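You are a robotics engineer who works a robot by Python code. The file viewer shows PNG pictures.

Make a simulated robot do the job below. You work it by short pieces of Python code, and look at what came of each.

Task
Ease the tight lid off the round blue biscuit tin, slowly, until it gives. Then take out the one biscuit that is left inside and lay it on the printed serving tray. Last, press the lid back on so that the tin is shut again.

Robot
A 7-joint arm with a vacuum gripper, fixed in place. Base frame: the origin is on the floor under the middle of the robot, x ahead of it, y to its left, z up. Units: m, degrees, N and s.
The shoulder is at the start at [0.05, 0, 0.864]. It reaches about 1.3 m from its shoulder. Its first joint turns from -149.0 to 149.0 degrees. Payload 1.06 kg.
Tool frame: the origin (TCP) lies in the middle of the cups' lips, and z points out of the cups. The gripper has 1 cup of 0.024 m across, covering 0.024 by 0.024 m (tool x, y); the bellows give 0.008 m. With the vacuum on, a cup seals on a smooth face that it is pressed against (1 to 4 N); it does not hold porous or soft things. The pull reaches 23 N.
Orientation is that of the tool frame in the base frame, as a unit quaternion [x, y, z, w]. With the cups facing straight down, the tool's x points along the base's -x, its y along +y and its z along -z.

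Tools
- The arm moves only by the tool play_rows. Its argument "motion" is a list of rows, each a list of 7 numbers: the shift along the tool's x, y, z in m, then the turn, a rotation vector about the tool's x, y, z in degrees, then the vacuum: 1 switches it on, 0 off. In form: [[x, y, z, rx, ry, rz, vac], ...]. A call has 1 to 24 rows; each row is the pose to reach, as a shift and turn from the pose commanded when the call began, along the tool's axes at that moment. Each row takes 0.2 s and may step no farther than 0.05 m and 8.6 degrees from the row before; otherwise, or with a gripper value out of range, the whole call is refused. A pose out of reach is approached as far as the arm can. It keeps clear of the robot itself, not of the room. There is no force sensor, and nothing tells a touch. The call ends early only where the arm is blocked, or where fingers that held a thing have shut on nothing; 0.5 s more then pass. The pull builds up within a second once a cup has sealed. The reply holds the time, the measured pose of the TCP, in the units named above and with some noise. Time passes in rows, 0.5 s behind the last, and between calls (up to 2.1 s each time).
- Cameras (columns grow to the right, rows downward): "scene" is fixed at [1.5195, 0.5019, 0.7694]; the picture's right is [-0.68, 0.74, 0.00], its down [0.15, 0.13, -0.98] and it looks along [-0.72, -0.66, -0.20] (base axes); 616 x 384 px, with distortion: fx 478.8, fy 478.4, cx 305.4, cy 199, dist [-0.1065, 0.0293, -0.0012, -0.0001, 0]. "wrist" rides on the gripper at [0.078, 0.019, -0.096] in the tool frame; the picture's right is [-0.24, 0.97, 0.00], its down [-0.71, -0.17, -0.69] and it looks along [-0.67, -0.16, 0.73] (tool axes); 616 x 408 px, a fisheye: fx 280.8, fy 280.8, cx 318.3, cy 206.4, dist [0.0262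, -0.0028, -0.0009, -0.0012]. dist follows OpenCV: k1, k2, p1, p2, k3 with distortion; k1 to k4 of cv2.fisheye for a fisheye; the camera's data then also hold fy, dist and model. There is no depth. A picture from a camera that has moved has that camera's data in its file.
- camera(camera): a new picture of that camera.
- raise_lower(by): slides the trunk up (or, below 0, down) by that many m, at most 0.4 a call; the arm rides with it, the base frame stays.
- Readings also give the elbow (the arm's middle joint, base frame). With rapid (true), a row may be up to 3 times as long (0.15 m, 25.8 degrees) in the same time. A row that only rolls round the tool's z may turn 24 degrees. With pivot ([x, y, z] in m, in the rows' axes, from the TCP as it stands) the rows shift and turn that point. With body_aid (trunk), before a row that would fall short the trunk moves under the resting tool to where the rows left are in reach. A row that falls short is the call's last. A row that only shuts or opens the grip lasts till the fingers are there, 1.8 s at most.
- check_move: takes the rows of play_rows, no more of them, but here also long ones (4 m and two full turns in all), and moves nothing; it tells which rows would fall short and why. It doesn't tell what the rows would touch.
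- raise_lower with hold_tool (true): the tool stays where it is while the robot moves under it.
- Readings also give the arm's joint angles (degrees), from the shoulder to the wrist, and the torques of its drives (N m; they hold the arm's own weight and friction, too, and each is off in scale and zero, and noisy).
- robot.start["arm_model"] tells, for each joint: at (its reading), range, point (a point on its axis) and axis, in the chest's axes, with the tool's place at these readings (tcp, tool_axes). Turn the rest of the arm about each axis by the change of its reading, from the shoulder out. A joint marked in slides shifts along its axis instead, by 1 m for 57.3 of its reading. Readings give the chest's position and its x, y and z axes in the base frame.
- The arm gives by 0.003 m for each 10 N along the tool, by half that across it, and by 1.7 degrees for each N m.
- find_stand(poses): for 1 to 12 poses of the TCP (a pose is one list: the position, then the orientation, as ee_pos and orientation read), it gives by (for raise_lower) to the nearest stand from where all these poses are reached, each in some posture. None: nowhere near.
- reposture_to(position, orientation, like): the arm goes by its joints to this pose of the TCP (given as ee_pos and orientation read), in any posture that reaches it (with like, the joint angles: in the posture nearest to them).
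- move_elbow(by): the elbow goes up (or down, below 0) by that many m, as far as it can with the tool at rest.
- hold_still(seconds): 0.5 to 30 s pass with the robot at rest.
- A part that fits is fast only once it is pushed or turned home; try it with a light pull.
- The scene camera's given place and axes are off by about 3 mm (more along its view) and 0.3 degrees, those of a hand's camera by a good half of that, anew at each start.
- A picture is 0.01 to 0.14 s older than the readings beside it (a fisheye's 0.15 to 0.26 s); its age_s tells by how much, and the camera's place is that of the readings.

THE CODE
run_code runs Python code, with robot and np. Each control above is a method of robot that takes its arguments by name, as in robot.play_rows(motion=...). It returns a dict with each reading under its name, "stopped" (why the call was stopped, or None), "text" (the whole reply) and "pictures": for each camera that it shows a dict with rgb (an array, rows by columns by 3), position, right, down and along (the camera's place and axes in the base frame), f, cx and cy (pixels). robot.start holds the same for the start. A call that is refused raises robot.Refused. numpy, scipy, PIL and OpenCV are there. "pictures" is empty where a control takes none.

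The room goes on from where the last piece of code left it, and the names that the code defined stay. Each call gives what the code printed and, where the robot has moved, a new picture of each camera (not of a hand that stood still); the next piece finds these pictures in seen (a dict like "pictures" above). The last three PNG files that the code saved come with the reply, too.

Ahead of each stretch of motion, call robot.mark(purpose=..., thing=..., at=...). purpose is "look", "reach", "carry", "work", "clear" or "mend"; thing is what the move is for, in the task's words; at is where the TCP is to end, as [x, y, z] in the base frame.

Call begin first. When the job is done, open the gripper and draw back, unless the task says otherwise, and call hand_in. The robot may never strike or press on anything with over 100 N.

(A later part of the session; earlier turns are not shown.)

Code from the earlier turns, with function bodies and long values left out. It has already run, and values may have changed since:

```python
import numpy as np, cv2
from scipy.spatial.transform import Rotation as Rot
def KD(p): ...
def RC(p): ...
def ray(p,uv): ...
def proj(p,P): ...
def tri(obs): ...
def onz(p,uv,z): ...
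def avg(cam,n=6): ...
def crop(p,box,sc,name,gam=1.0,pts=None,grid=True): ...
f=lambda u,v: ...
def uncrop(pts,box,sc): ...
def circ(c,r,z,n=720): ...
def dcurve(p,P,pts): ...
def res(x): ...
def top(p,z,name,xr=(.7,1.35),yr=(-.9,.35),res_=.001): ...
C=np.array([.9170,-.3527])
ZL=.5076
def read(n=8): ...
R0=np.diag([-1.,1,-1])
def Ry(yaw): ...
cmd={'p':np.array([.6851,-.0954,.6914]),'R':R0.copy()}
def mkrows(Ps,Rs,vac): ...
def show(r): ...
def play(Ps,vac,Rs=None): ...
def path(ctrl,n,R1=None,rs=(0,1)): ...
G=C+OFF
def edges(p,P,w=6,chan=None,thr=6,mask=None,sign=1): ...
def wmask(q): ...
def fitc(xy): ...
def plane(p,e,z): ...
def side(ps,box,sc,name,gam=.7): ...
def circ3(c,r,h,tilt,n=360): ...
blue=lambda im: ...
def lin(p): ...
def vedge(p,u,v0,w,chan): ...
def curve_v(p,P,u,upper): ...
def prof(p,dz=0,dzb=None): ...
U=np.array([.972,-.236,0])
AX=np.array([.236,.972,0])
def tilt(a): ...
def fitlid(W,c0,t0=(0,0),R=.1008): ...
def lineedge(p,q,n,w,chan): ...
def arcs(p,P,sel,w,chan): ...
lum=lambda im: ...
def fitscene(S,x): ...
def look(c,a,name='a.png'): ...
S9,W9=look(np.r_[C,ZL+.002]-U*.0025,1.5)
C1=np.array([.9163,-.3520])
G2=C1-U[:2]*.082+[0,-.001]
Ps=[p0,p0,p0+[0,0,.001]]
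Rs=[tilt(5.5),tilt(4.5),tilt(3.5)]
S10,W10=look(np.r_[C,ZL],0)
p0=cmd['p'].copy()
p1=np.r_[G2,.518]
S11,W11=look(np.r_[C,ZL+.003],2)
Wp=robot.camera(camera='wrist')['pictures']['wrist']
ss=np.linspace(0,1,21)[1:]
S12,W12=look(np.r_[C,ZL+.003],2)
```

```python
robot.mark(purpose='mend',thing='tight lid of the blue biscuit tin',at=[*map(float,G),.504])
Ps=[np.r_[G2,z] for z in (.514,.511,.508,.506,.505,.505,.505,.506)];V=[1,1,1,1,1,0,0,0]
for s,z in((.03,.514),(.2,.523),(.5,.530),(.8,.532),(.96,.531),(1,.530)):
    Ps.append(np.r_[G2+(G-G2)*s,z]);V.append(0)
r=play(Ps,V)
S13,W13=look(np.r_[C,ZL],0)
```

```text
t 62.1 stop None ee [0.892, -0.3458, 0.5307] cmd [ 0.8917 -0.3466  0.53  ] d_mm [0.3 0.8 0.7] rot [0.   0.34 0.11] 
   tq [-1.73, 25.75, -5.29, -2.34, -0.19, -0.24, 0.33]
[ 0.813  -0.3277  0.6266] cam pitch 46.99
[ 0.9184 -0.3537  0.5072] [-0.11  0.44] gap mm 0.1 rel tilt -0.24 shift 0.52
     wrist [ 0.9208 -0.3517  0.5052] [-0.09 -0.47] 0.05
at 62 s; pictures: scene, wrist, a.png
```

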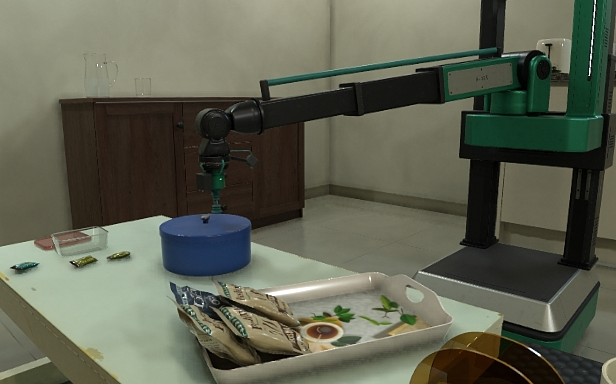

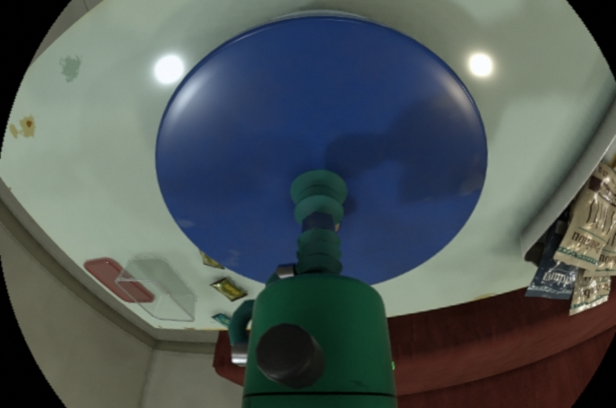

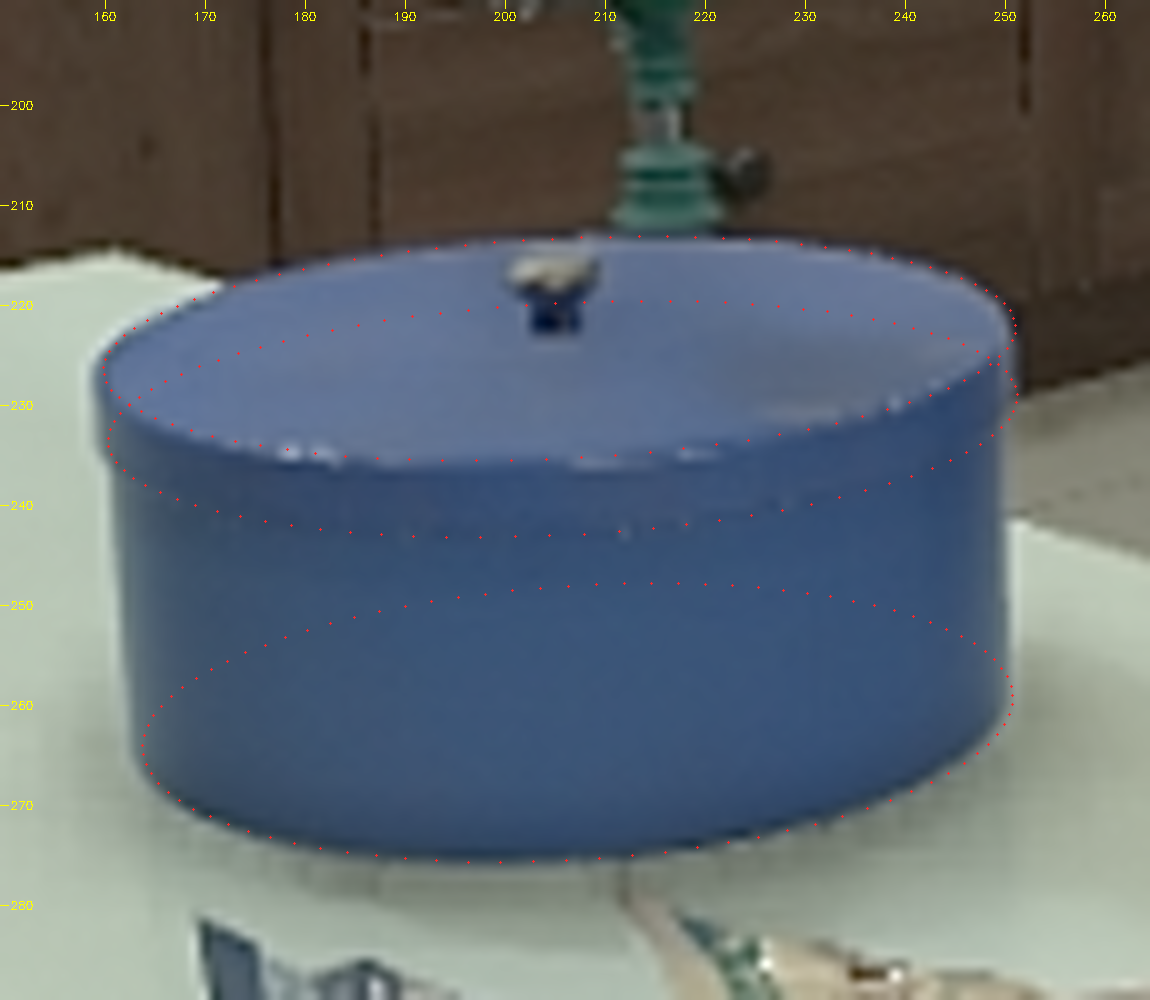

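```python
G3=G+U[:2]*.003
r=play([np.r_[G3,z] for z in (.523,.515,.510,.507,.505,.504,.503,.502,.501,.500,.499)],[0,0,0,1,1,1,1,1,1,1,1])
W14=avg('wrist',3)
if r['joint torques'][1]<3:
    robot.mark(purpose='work',thing='tight lid of the blue biscuit tin',at=[*map(float,G3),.516])
    r=play([np.r_[G3,.515],np.r_[G3,.516]],1)
S15,W15=look(np.r_[C,ZL+.004]+U*.002,1.5)
a=np.hstack([p['rgb'][145:285,275:365] for p in (W13,W14,W15)]);crop({'rgb':a},(0,0,270,140),4,'b.png',.6)
```

```text
t 64.5 stop None ee [0.8944, -0.3455, 0.505] cmd [ 0.8946 -0.3473  0.499 ] d_mm [-0.2  1.8  6. ] rot [-0.11  0.23  0.11] 
   tq [-1.7, -7.78, 0.17, 3.21, -0.22, -0.26, 0.33]
t 65.4 stop None ee [0.894, -0.3451, 0.5171] cmd [ 0.8946 -0.3473  0.516 ] d_mm [-0.6  2.2  1.1] rot [0. 0. 0.] 
   tq [-1.77, 8.14, -2.09, 0.91, -0.15, -0.06, 0.33]
[ 0.8146 -0.3286  0.612 ] cam pitch 46.79
[ 0.9185 -0.3528  0.5158] [-0.1  1.2] gap mm 0.14 rel tilt -0.05 shift 0.45
     wrist [ 0.9189 -0.3509  0.5154] [0.05 0.36] 0.06
at 66 s; pictures: scene, wrist, a.png, b.png
```

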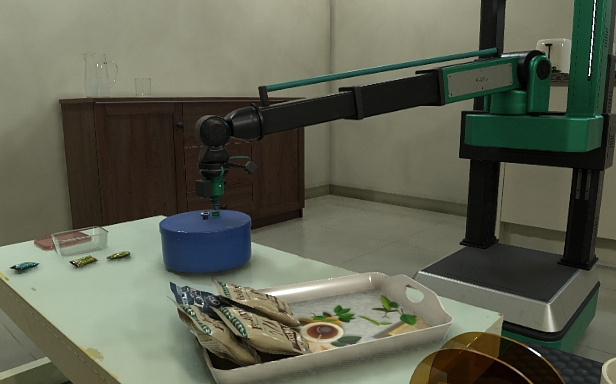

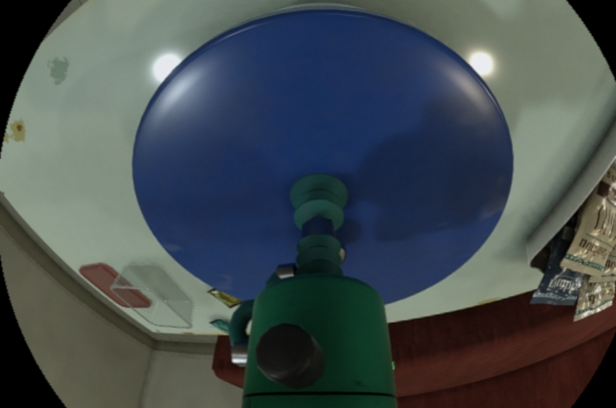

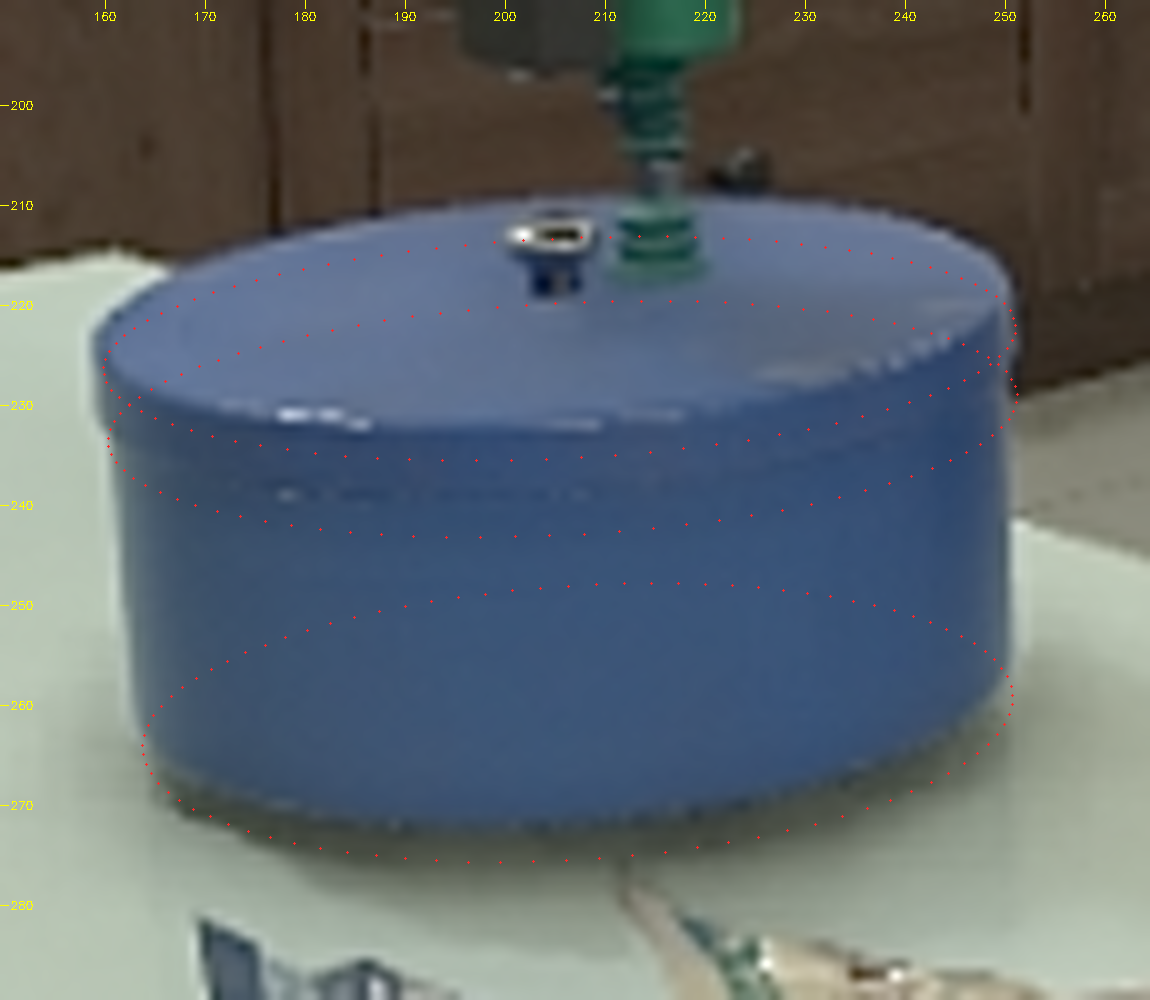

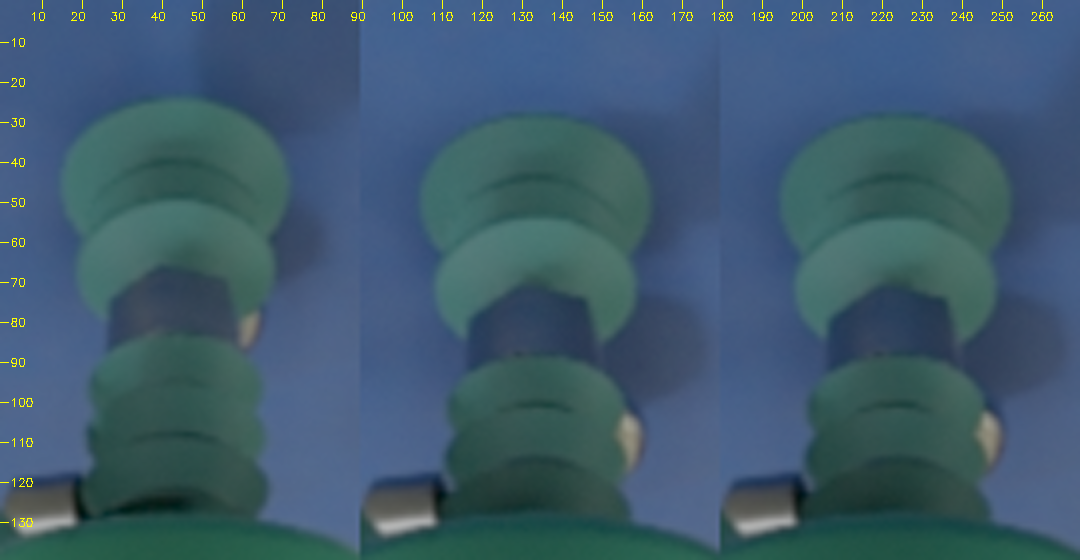

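```python
robot.mark(purpose='work',thing='tight lid of the blue biscuit tin',at=[*map(float,G3),.514])
cen=np.r_[G3,.513]+U*.025-[0,0,.087]
Ps=[];Rs=[]
for i in range(1,25):
    s=i/24;env=min(1,s/.12,(1-s)/.12)
    Rm=Rot.from_rotvec([0,0,np.radians(10)*env*np.cos(4*np.pi*s)])*Rot.from_rotvec(U*np.radians(5)*np.sin(4*np.pi*s))
    Rt=Rot.from_rotvec([0,0,np.radians(10)*env*np.cos(4*np.pi*s)])*Rot.from_rotvec(U*np.radians(2)*np.sin(4*np.pi*s))
    Ps.append(cen+Rt.apply(np.r_[G3,.513+.001*(1-env)]-cen));Rs.append(Rm.as_matrix()@R0)
r=play(Ps,1,Rs)
S16,W16=look(np.r_[C,ZL+.004]+U*.002,1.5)
a=np.hstack([p['rgb'][145:285,275:365] for p in (W13,W9,W15,W16)]);crop({'rgb':a},(0,0,360,140),4,'b.png',.6)
```

```text
t 70.7 stop None ee [0.8946, -0.3463, 0.5138] cmd [ 0.8946 -0.3473  0.514 ] d_mm [-0.   1.  -0.2] rot [0.   0.23 0.23] 
   tq [-2.04, 9.71, -3.1, -0.33, 0.01, -0.3, 0.34]
[ 0.8151 -0.3289  0.6103] cam pitch 47.1
[ 0.9184 -0.3528  0.5104] [1.34 1.5 ] gap mm -0.07 rel tilt -0.11 shift 0.35
     wrist [ 0.9184 -0.3504  0.5094] [1.73 0.75] 0.04
at 71 s; pictures: scene, wrist, a.png, b.png
```

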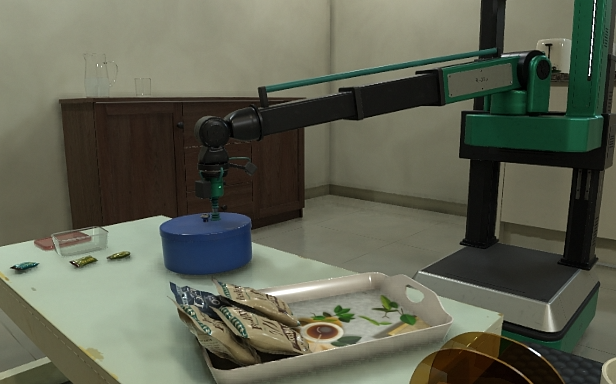

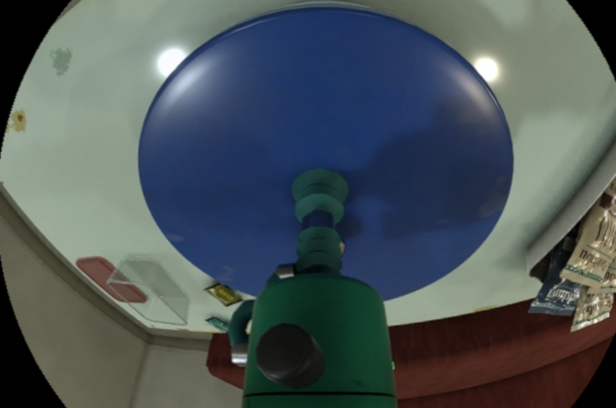

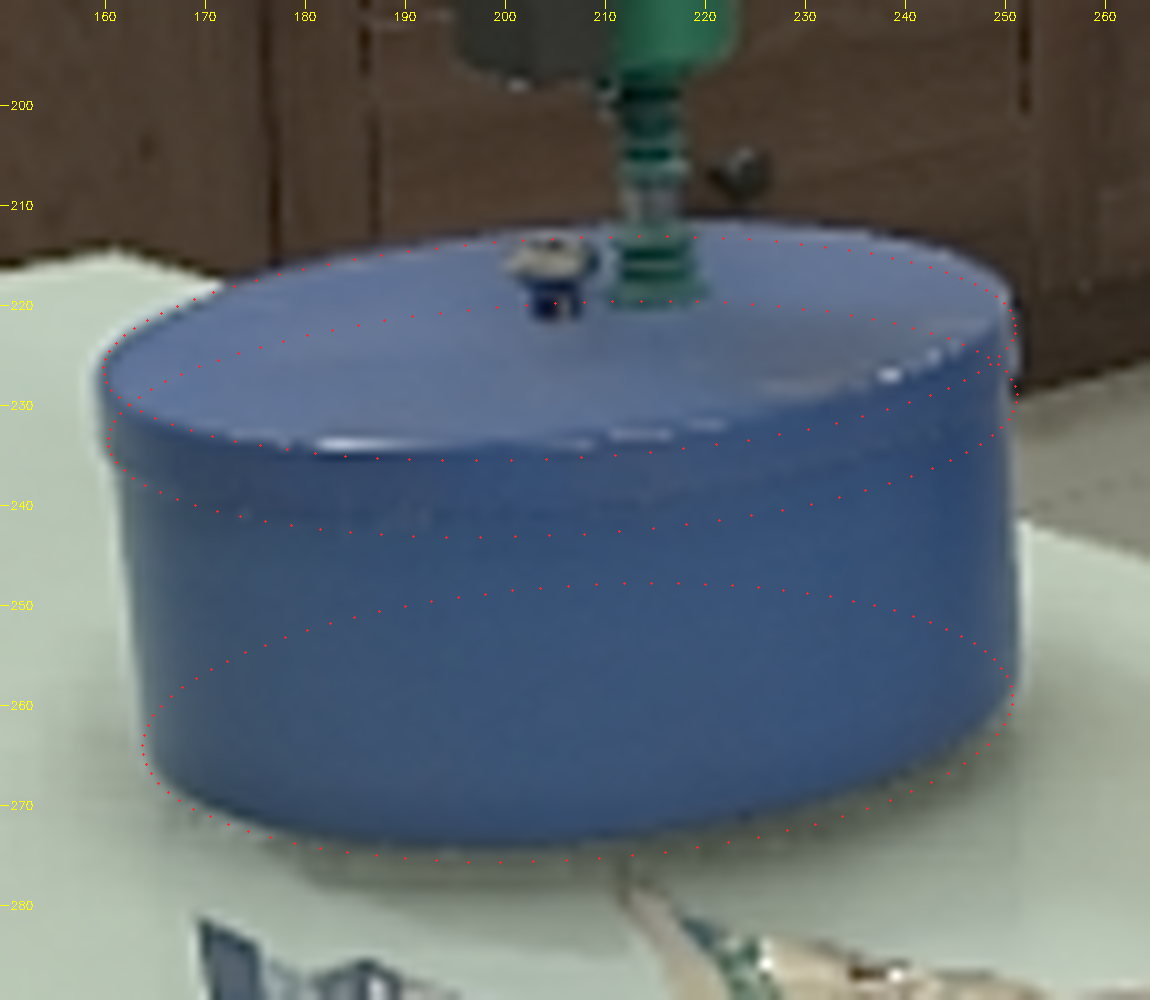

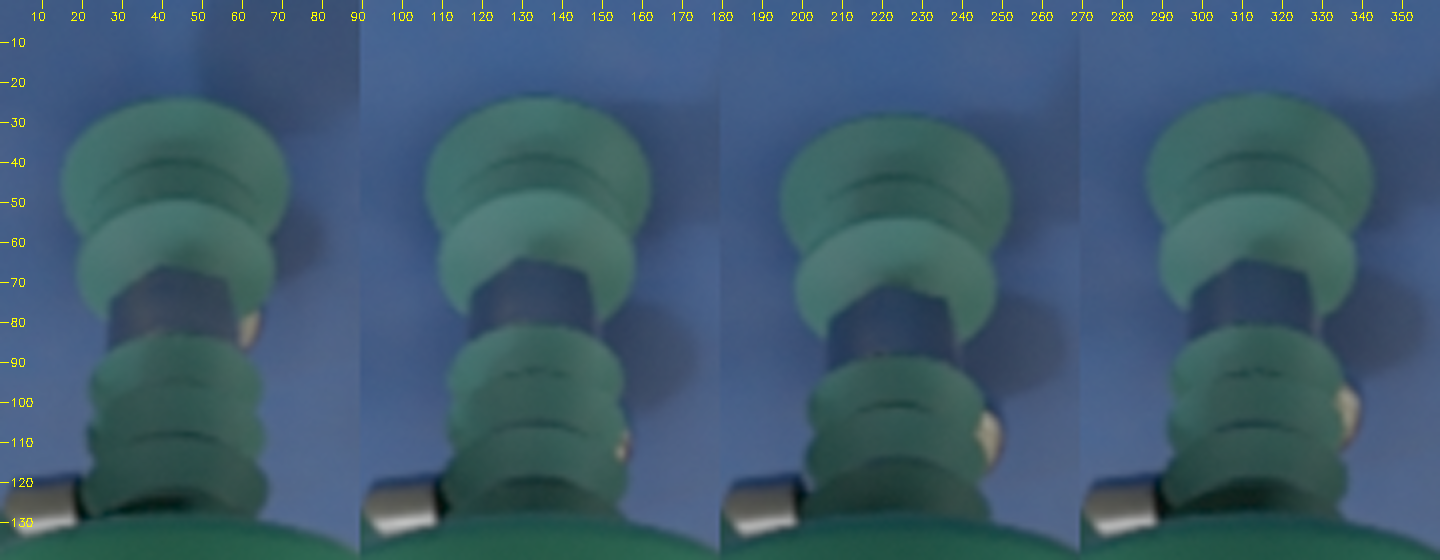

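```python
robot.mark(purpose='mend',thing='knob of the tight lid',at=[*map(float,G3+U[:2]*.006),.509])
r=play([np.r_[G3,z] for z in (.512,.510,.5085,.508,.508,.508,.5085,.509)],[1,1,1,1,0,0,0,0])
S17,W17=look(np.r_[C,ZL]+U*.002,0)
crop(S17,(190,195,230,230),30,'b.png',.7)
a=np.hstack([p['rgb'][145:285,275:365] for p in (W13,W17)]);crop({'rgb':a},(0,0,180,140),6,'c.png',.6)
```

```text
t 72.7 stop None ee [0.8933, -0.3456, 0.5088] cmd [ 0.8946 -0.3473  0.509 ] d_mm [-1.3  1.7 -0.2] rot [ 0. -0.  0.] 
   tq [-1.59, 25.31, -6.52, -2.59, -0.19, -0.29, 0.34]
[ 0.8148 -0.3288  0.6047] cam pitch 46.85
[ 0.9177 -0.3523  0.5072] [-0.15  0.37] gap mm -0.1 rel tilt -0.1 shift 0.32
     wrist [ 0.9185 -0.3509  0.5062] [-0.12 -0.28] 0.04
at 73 s; pictures: scene, wrist, a.png, b.png, c.png
```

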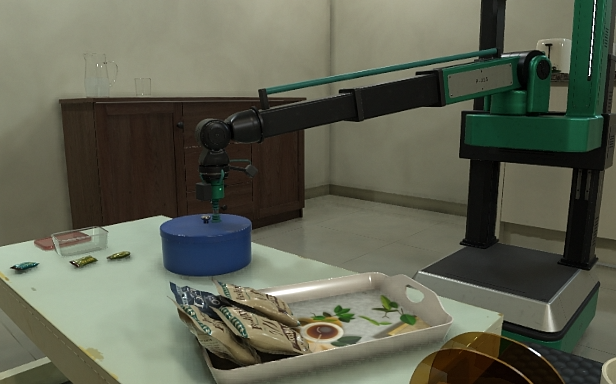

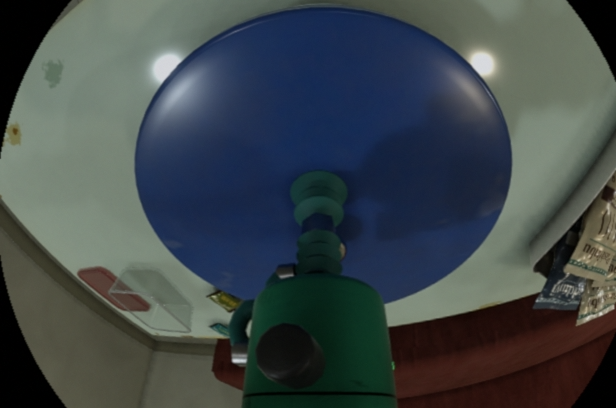

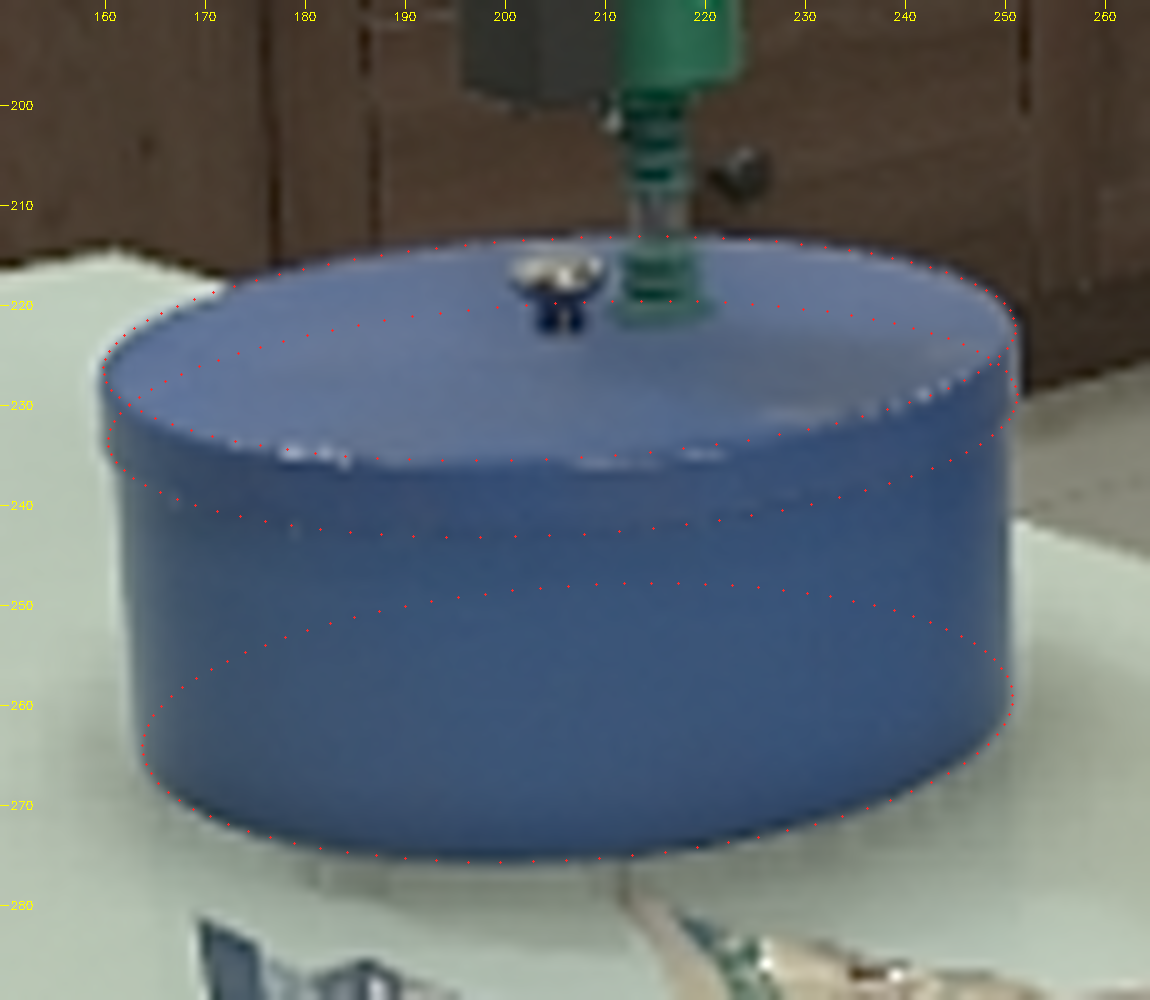

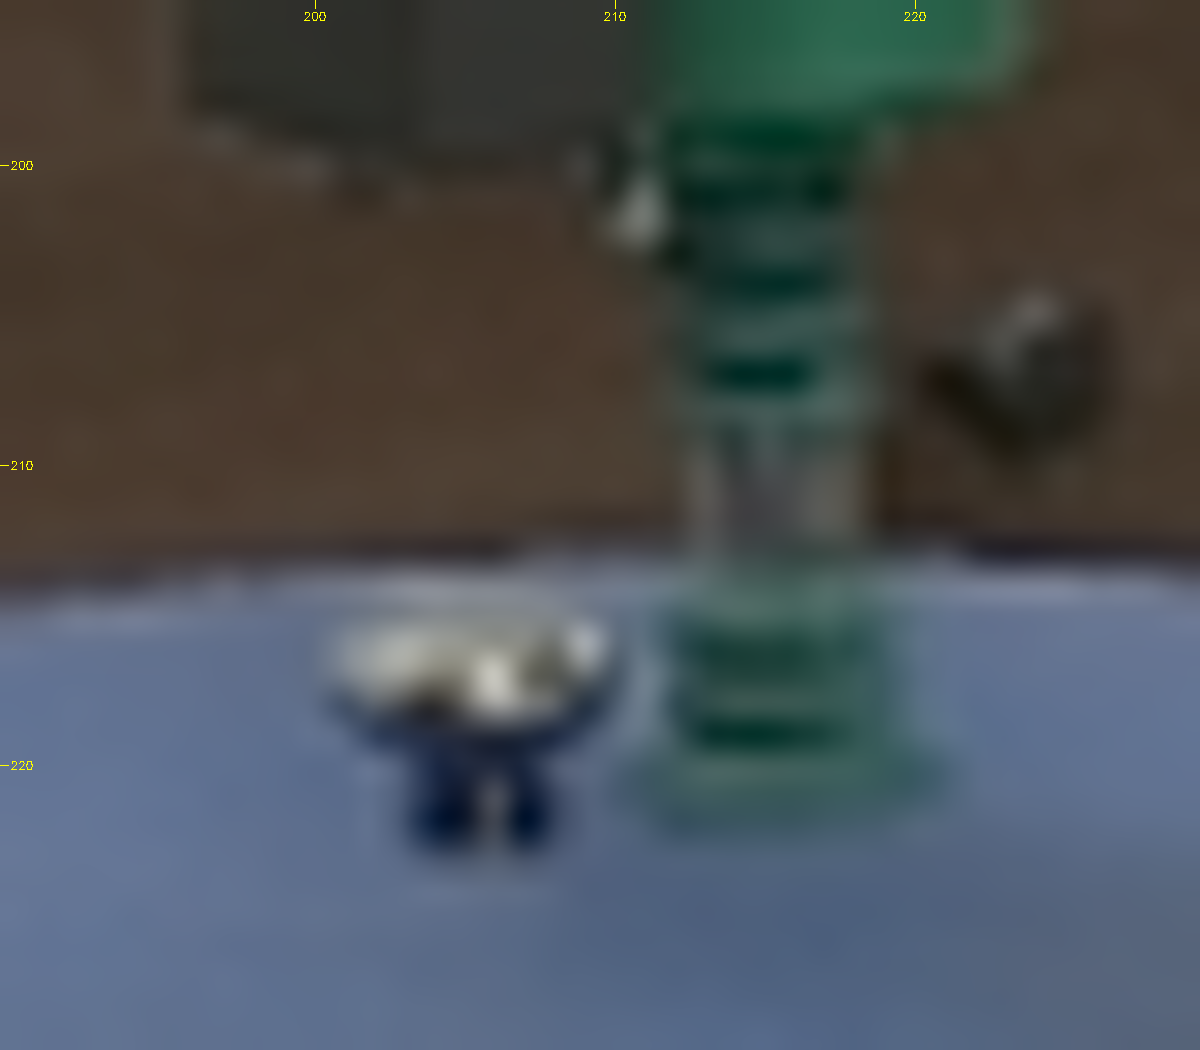

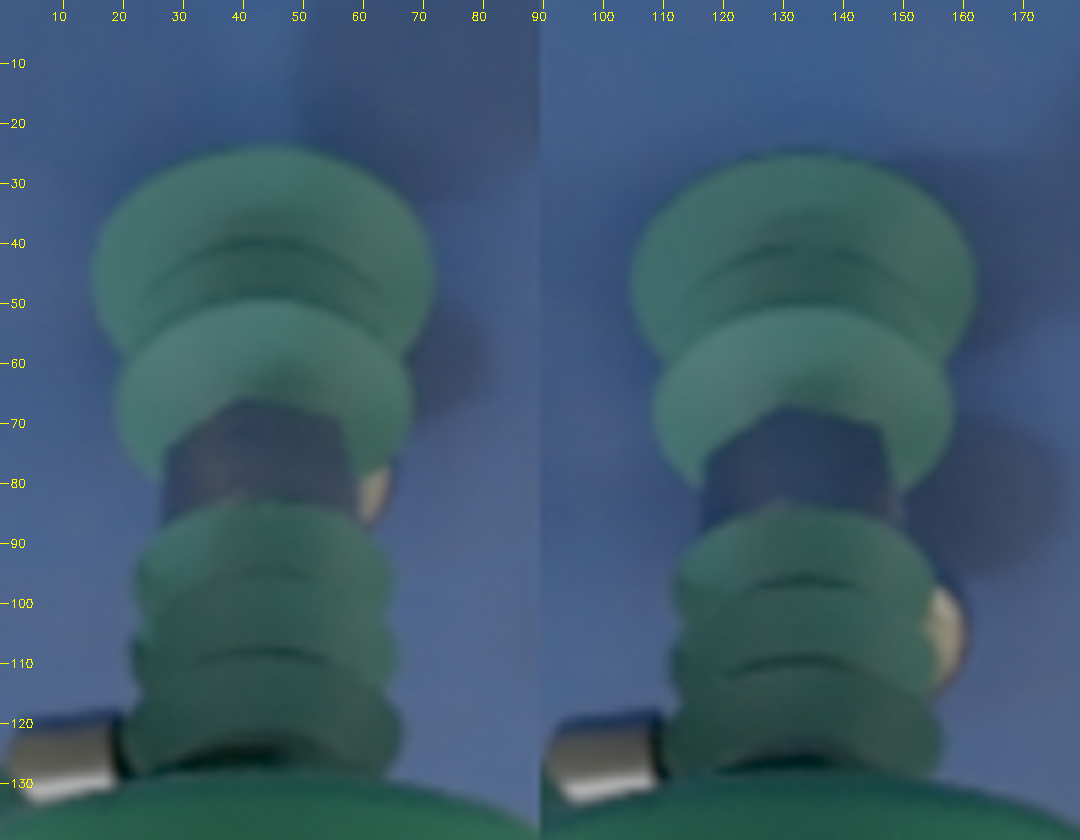

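```python
p0=cmd['p'].copy();p1=p0+U*.0055+AX*.002+[0,0,.0005]
r=play([p0+(p1-p0)*s for s in (.2,.5,.8,1,1)],0)
S18,W18=look(np.r_[C,ZL]+U*.002,0)
crop(S18,(190,195,230,230),20,'b.png',.7)
```

```text
t 73.8 stop None ee [0.901, -0.3454, 0.5092] cmd [ 0.9005 -0.3466  0.5095] d_mm [ 0.5  1.2 -0.3] rot [ 0. -0.  0.] 
   tq [-2.05, 25.93, -5.63, -2.59, -0.19, -0.22, 0.39]
[ 0.8212 -0.327   0.6069] cam pitch 46.82
[ 0.9177 -0.3523  0.5071] [-0.21  0.38] gap mm -0.17 rel tilt -0.02 shift 0.21
     wrist [ 0.9189 -0.3493  0.5067] [-0.07 -0.3 ] 0.02
at 74 s; pictures: scene, wrist, a.png, b.png
```

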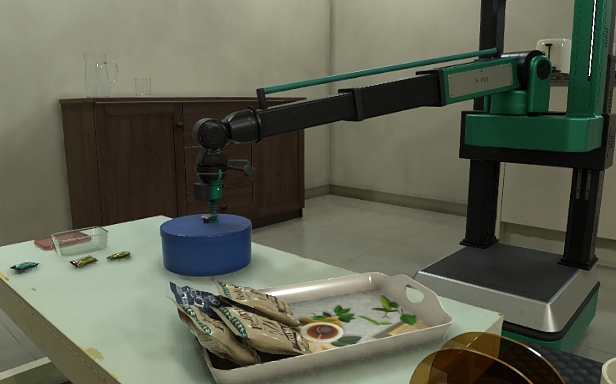

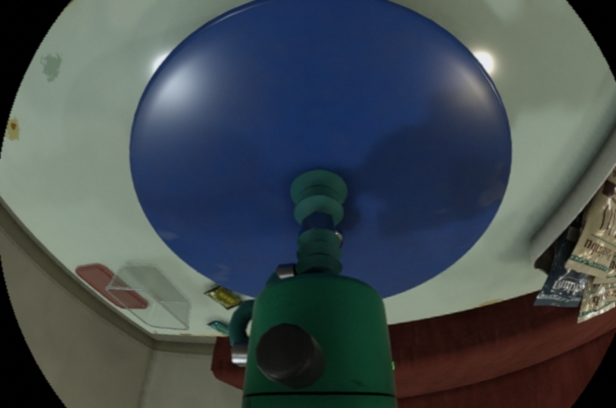

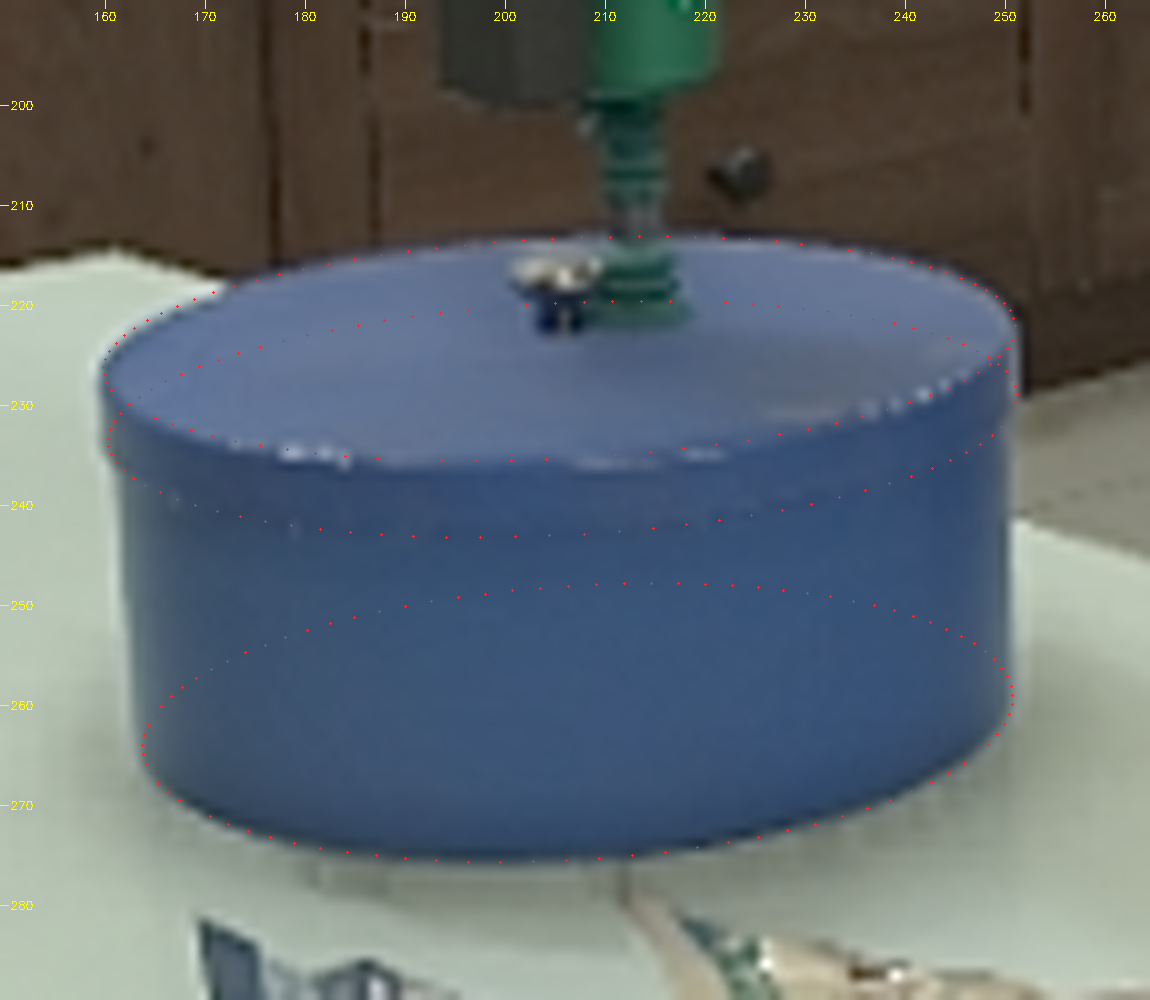

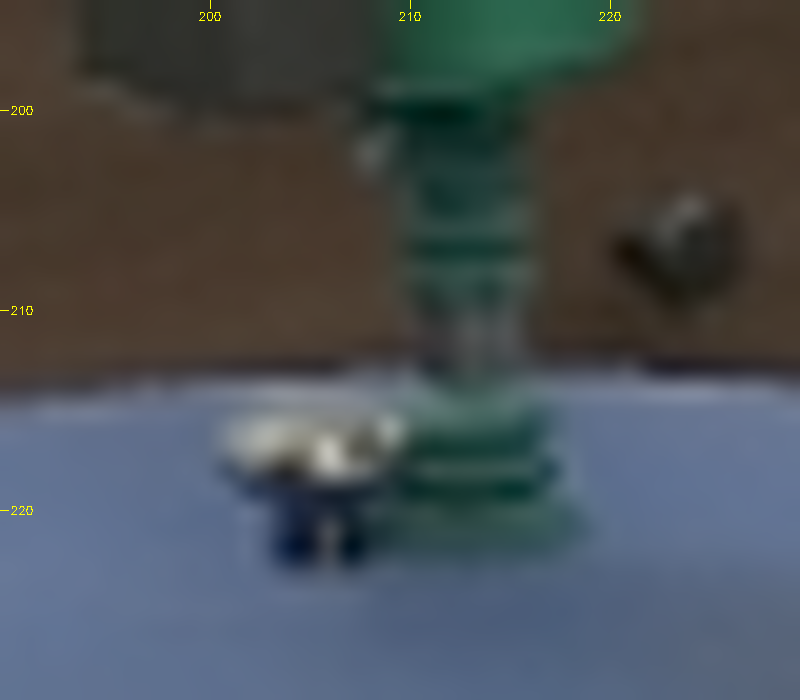

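```python
p0=cmd['p'].copy();p1=p0+[0,0,.012]+U*.0005
robot.mark(purpose='work',thing='knob of the tight lid',at=[*map(float,p1)])
r=play([p0+(p1-p0)*min(1,s) for s in np.linspace(0,1.1,23)[1:]],0)
S19,W19=look(np.r_[C,ZL+.001]+U*.002,.5)
crop(S19,(190,195,230,230),20,'b.png',.7)
```

```text
t 78.3 stop None ee [0.9014, -0.3465, 0.5221] cmd [ 0.9009 -0.3467  0.5215] d_mm [0.5 0.2 0.6] rot [ 0. -0.  0.] 
   tq [-1.64, 26.06, -4.74, -1.22, -0.24, -0.23, 0.3]
[ 0.8223 -0.3282  0.6171] cam pitch 46.83
[ 0.9196 -0.3537  0.5071] [-0.22  0.44] gap mm -0.12 rel tilt -0.25 shift 0.71
     wrist [ 0.9209 -0.3514  0.5052] [-0.08 -0.28] 0.04
at 78 s; pictures: scene, wrist, a.png, b.png
```

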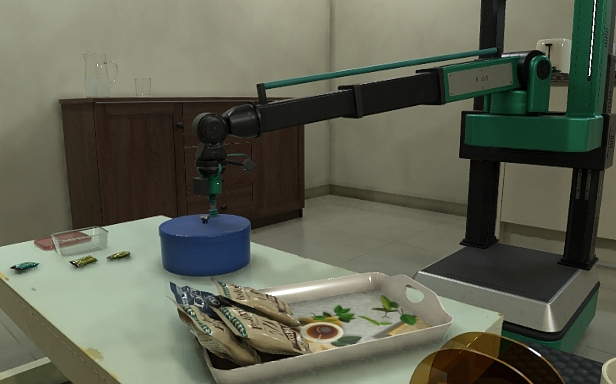

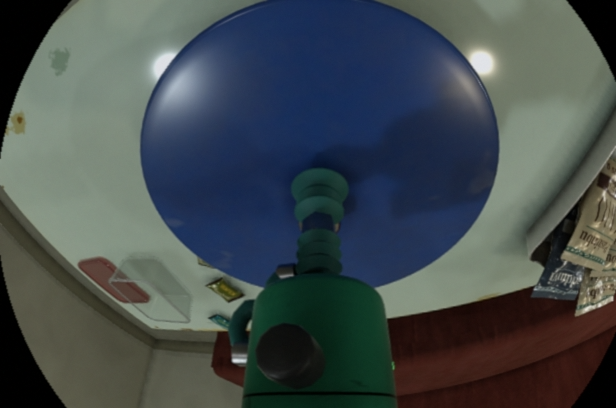

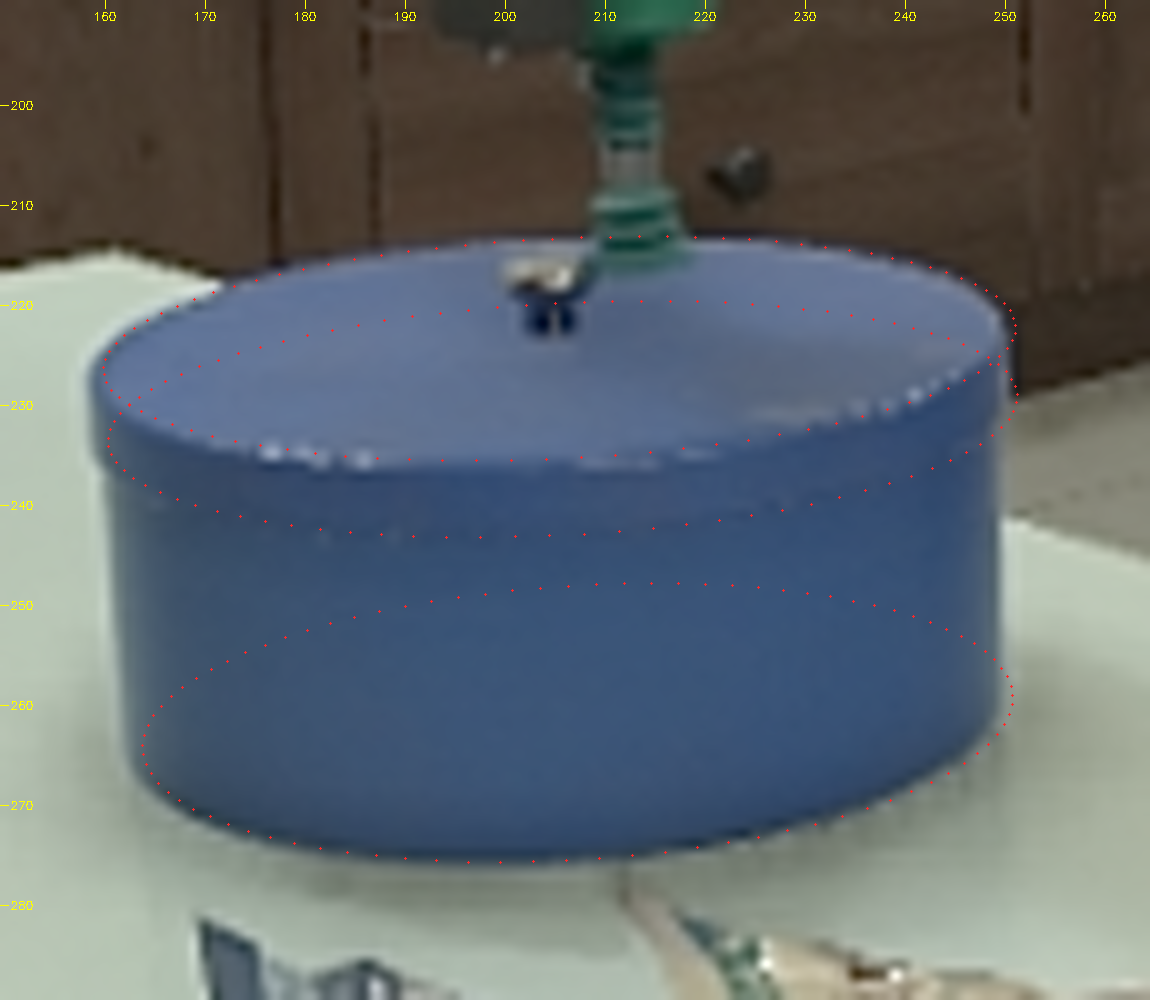

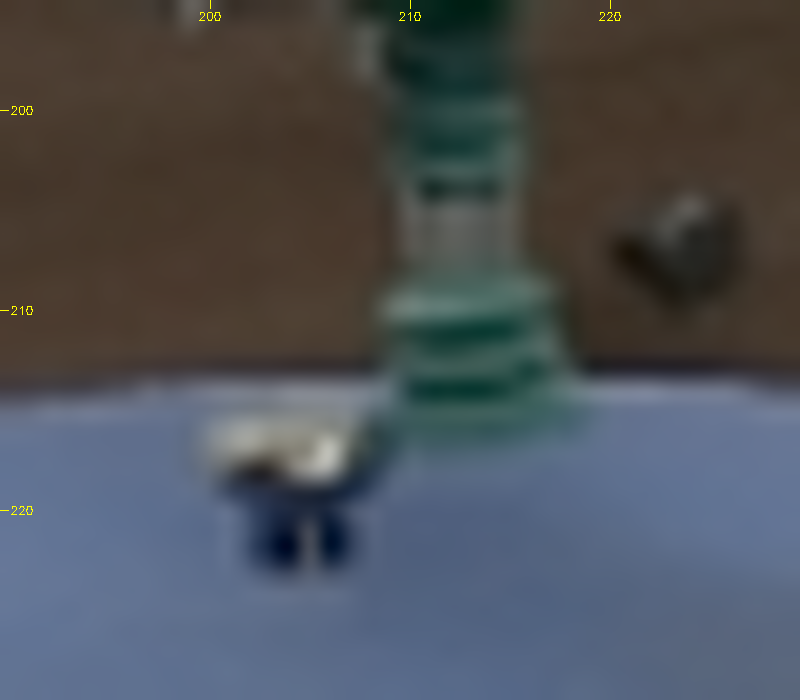

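```python
p0=cmd['p'].copy();K=p0[:2]+U[:2]*.020+AX[:2]*.0005
robot.mark(purpose='mend',thing='knob of the tight lid',at=[*map(float,K),.521])
Ps=[np.r_[p0[:2]+(K-p0[:2])*s,z] for s,z in((0,.526),(.15,.530),(.5,.532),(.85,.531),(1,.528),(1,.525),(1,.5225),(1,.521),(1,.521),(1,.521),(1,.521))]
r=play(Ps,[0]*5+[1]*6)
S20,W20=look(np.r_[C,ZL]+U*.003,0)
crop(S20,(185,195,225,230),20,'b.png',.7)
a=np.hstack([p['rgb'][145:285,275:365] for p in (W13,W20)]);crop({'rgb':a},(0,0,180,140),5,'c.png',.6)
```

```text
t 80.6 stop None ee [0.9201, -0.3497, 0.5225] cmd [ 0.9205 -0.351   0.521 ] d_mm [-0.4  1.3  1.5] rot [-0.11 -0.    0.  ] 
   tq [-2.06, 11.38, -4.65, -1.46, -0.09, -0.53, 0.32]
[ 0.8408 -0.3324  0.6183] cam pitch 46.8
[ 0.9193 -0.353   0.5083] [-0.13  0.38] gap mm 0.97 rel tilt -0.14 shift 0.93
     wrist [ 0.9194 -0.3513  0.5068] [-0.16 -0.16] 0.06
at 81 s; pictures: scene, wrist, a.png, b.png, c.png
```

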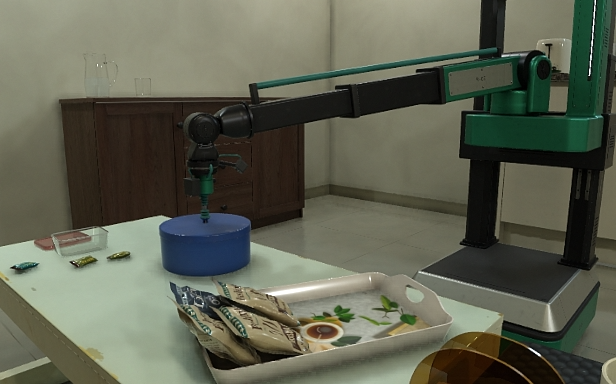

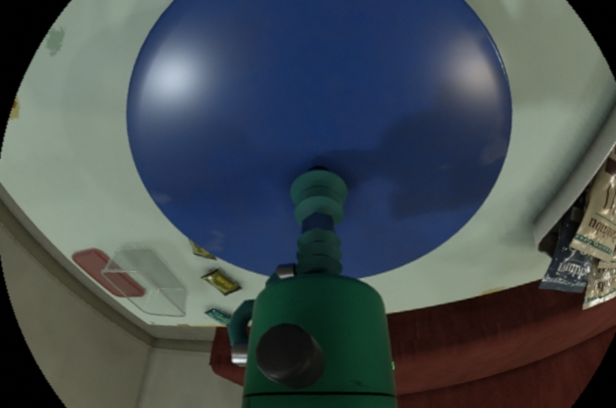

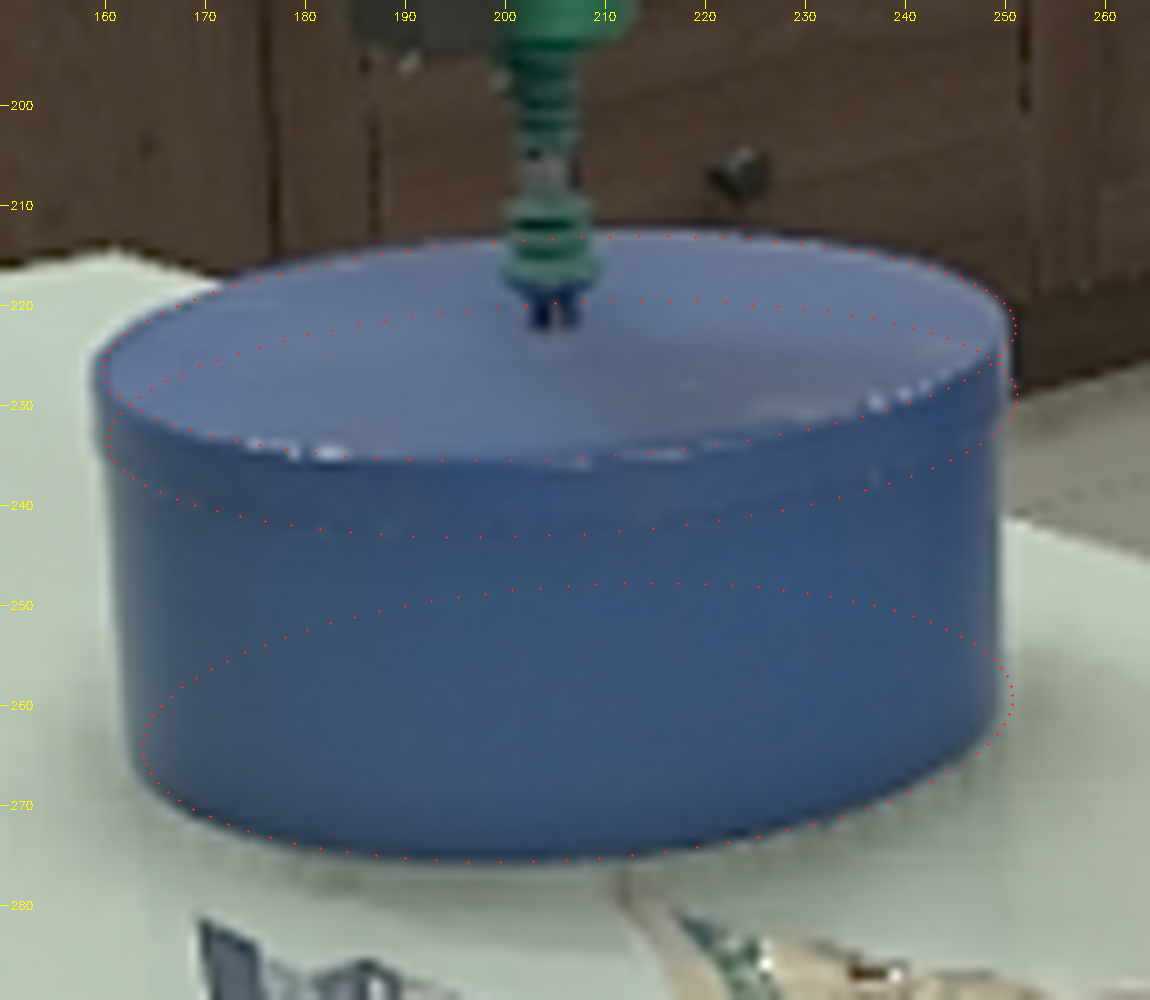

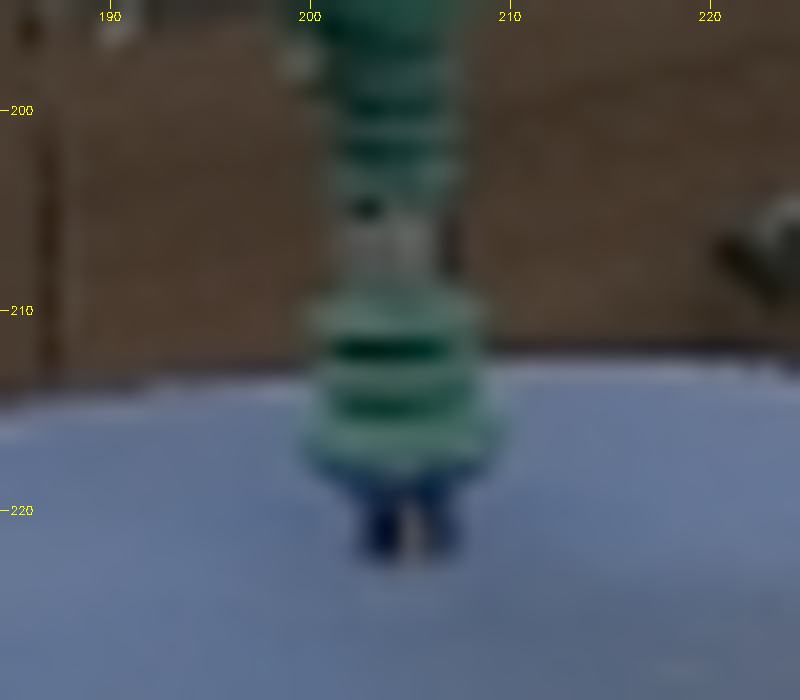

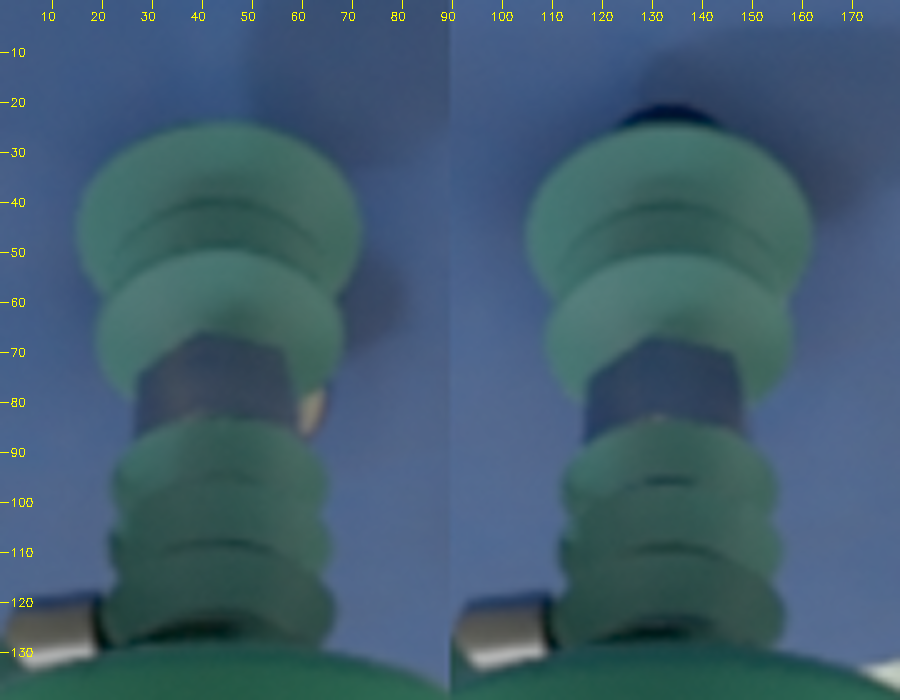

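```python
robot.mark(purpose='work',thing='tight lid of the blue biscuit tin',at=[*map(float,K),.53])
r=play([np.r_[K,z] for z in np.linspace(.521,.529,17)[1:]],1)
S21,W21=look(np.r_[C,ZL+.007]+U*.003,0)
```

```text
t 84.4 stop None ee [0.9201, -0.3499, 0.5294] cmd [ 0.9205 -0.351   0.529 ] d_mm [-0.4  1.1  0.4] rot [ 0. -0.  0.] 
   tq [-1.77, 16.68, -3.16, -0.43, -0.23, -0.34, 0.31]
[ 0.8402 -0.3315  0.625 ] cam pitch 46.78
[ 0.9187 -0.3526  0.5144] [-0.12  0.4 ] gap mm 4.37 rel tilt -0.31 shift 0.96
     wrist [ 0.9187 -0.3503  0.5133] [-0.15 -0.28] 0.06
at 84 s; pictures: scene, wrist, a.png
```

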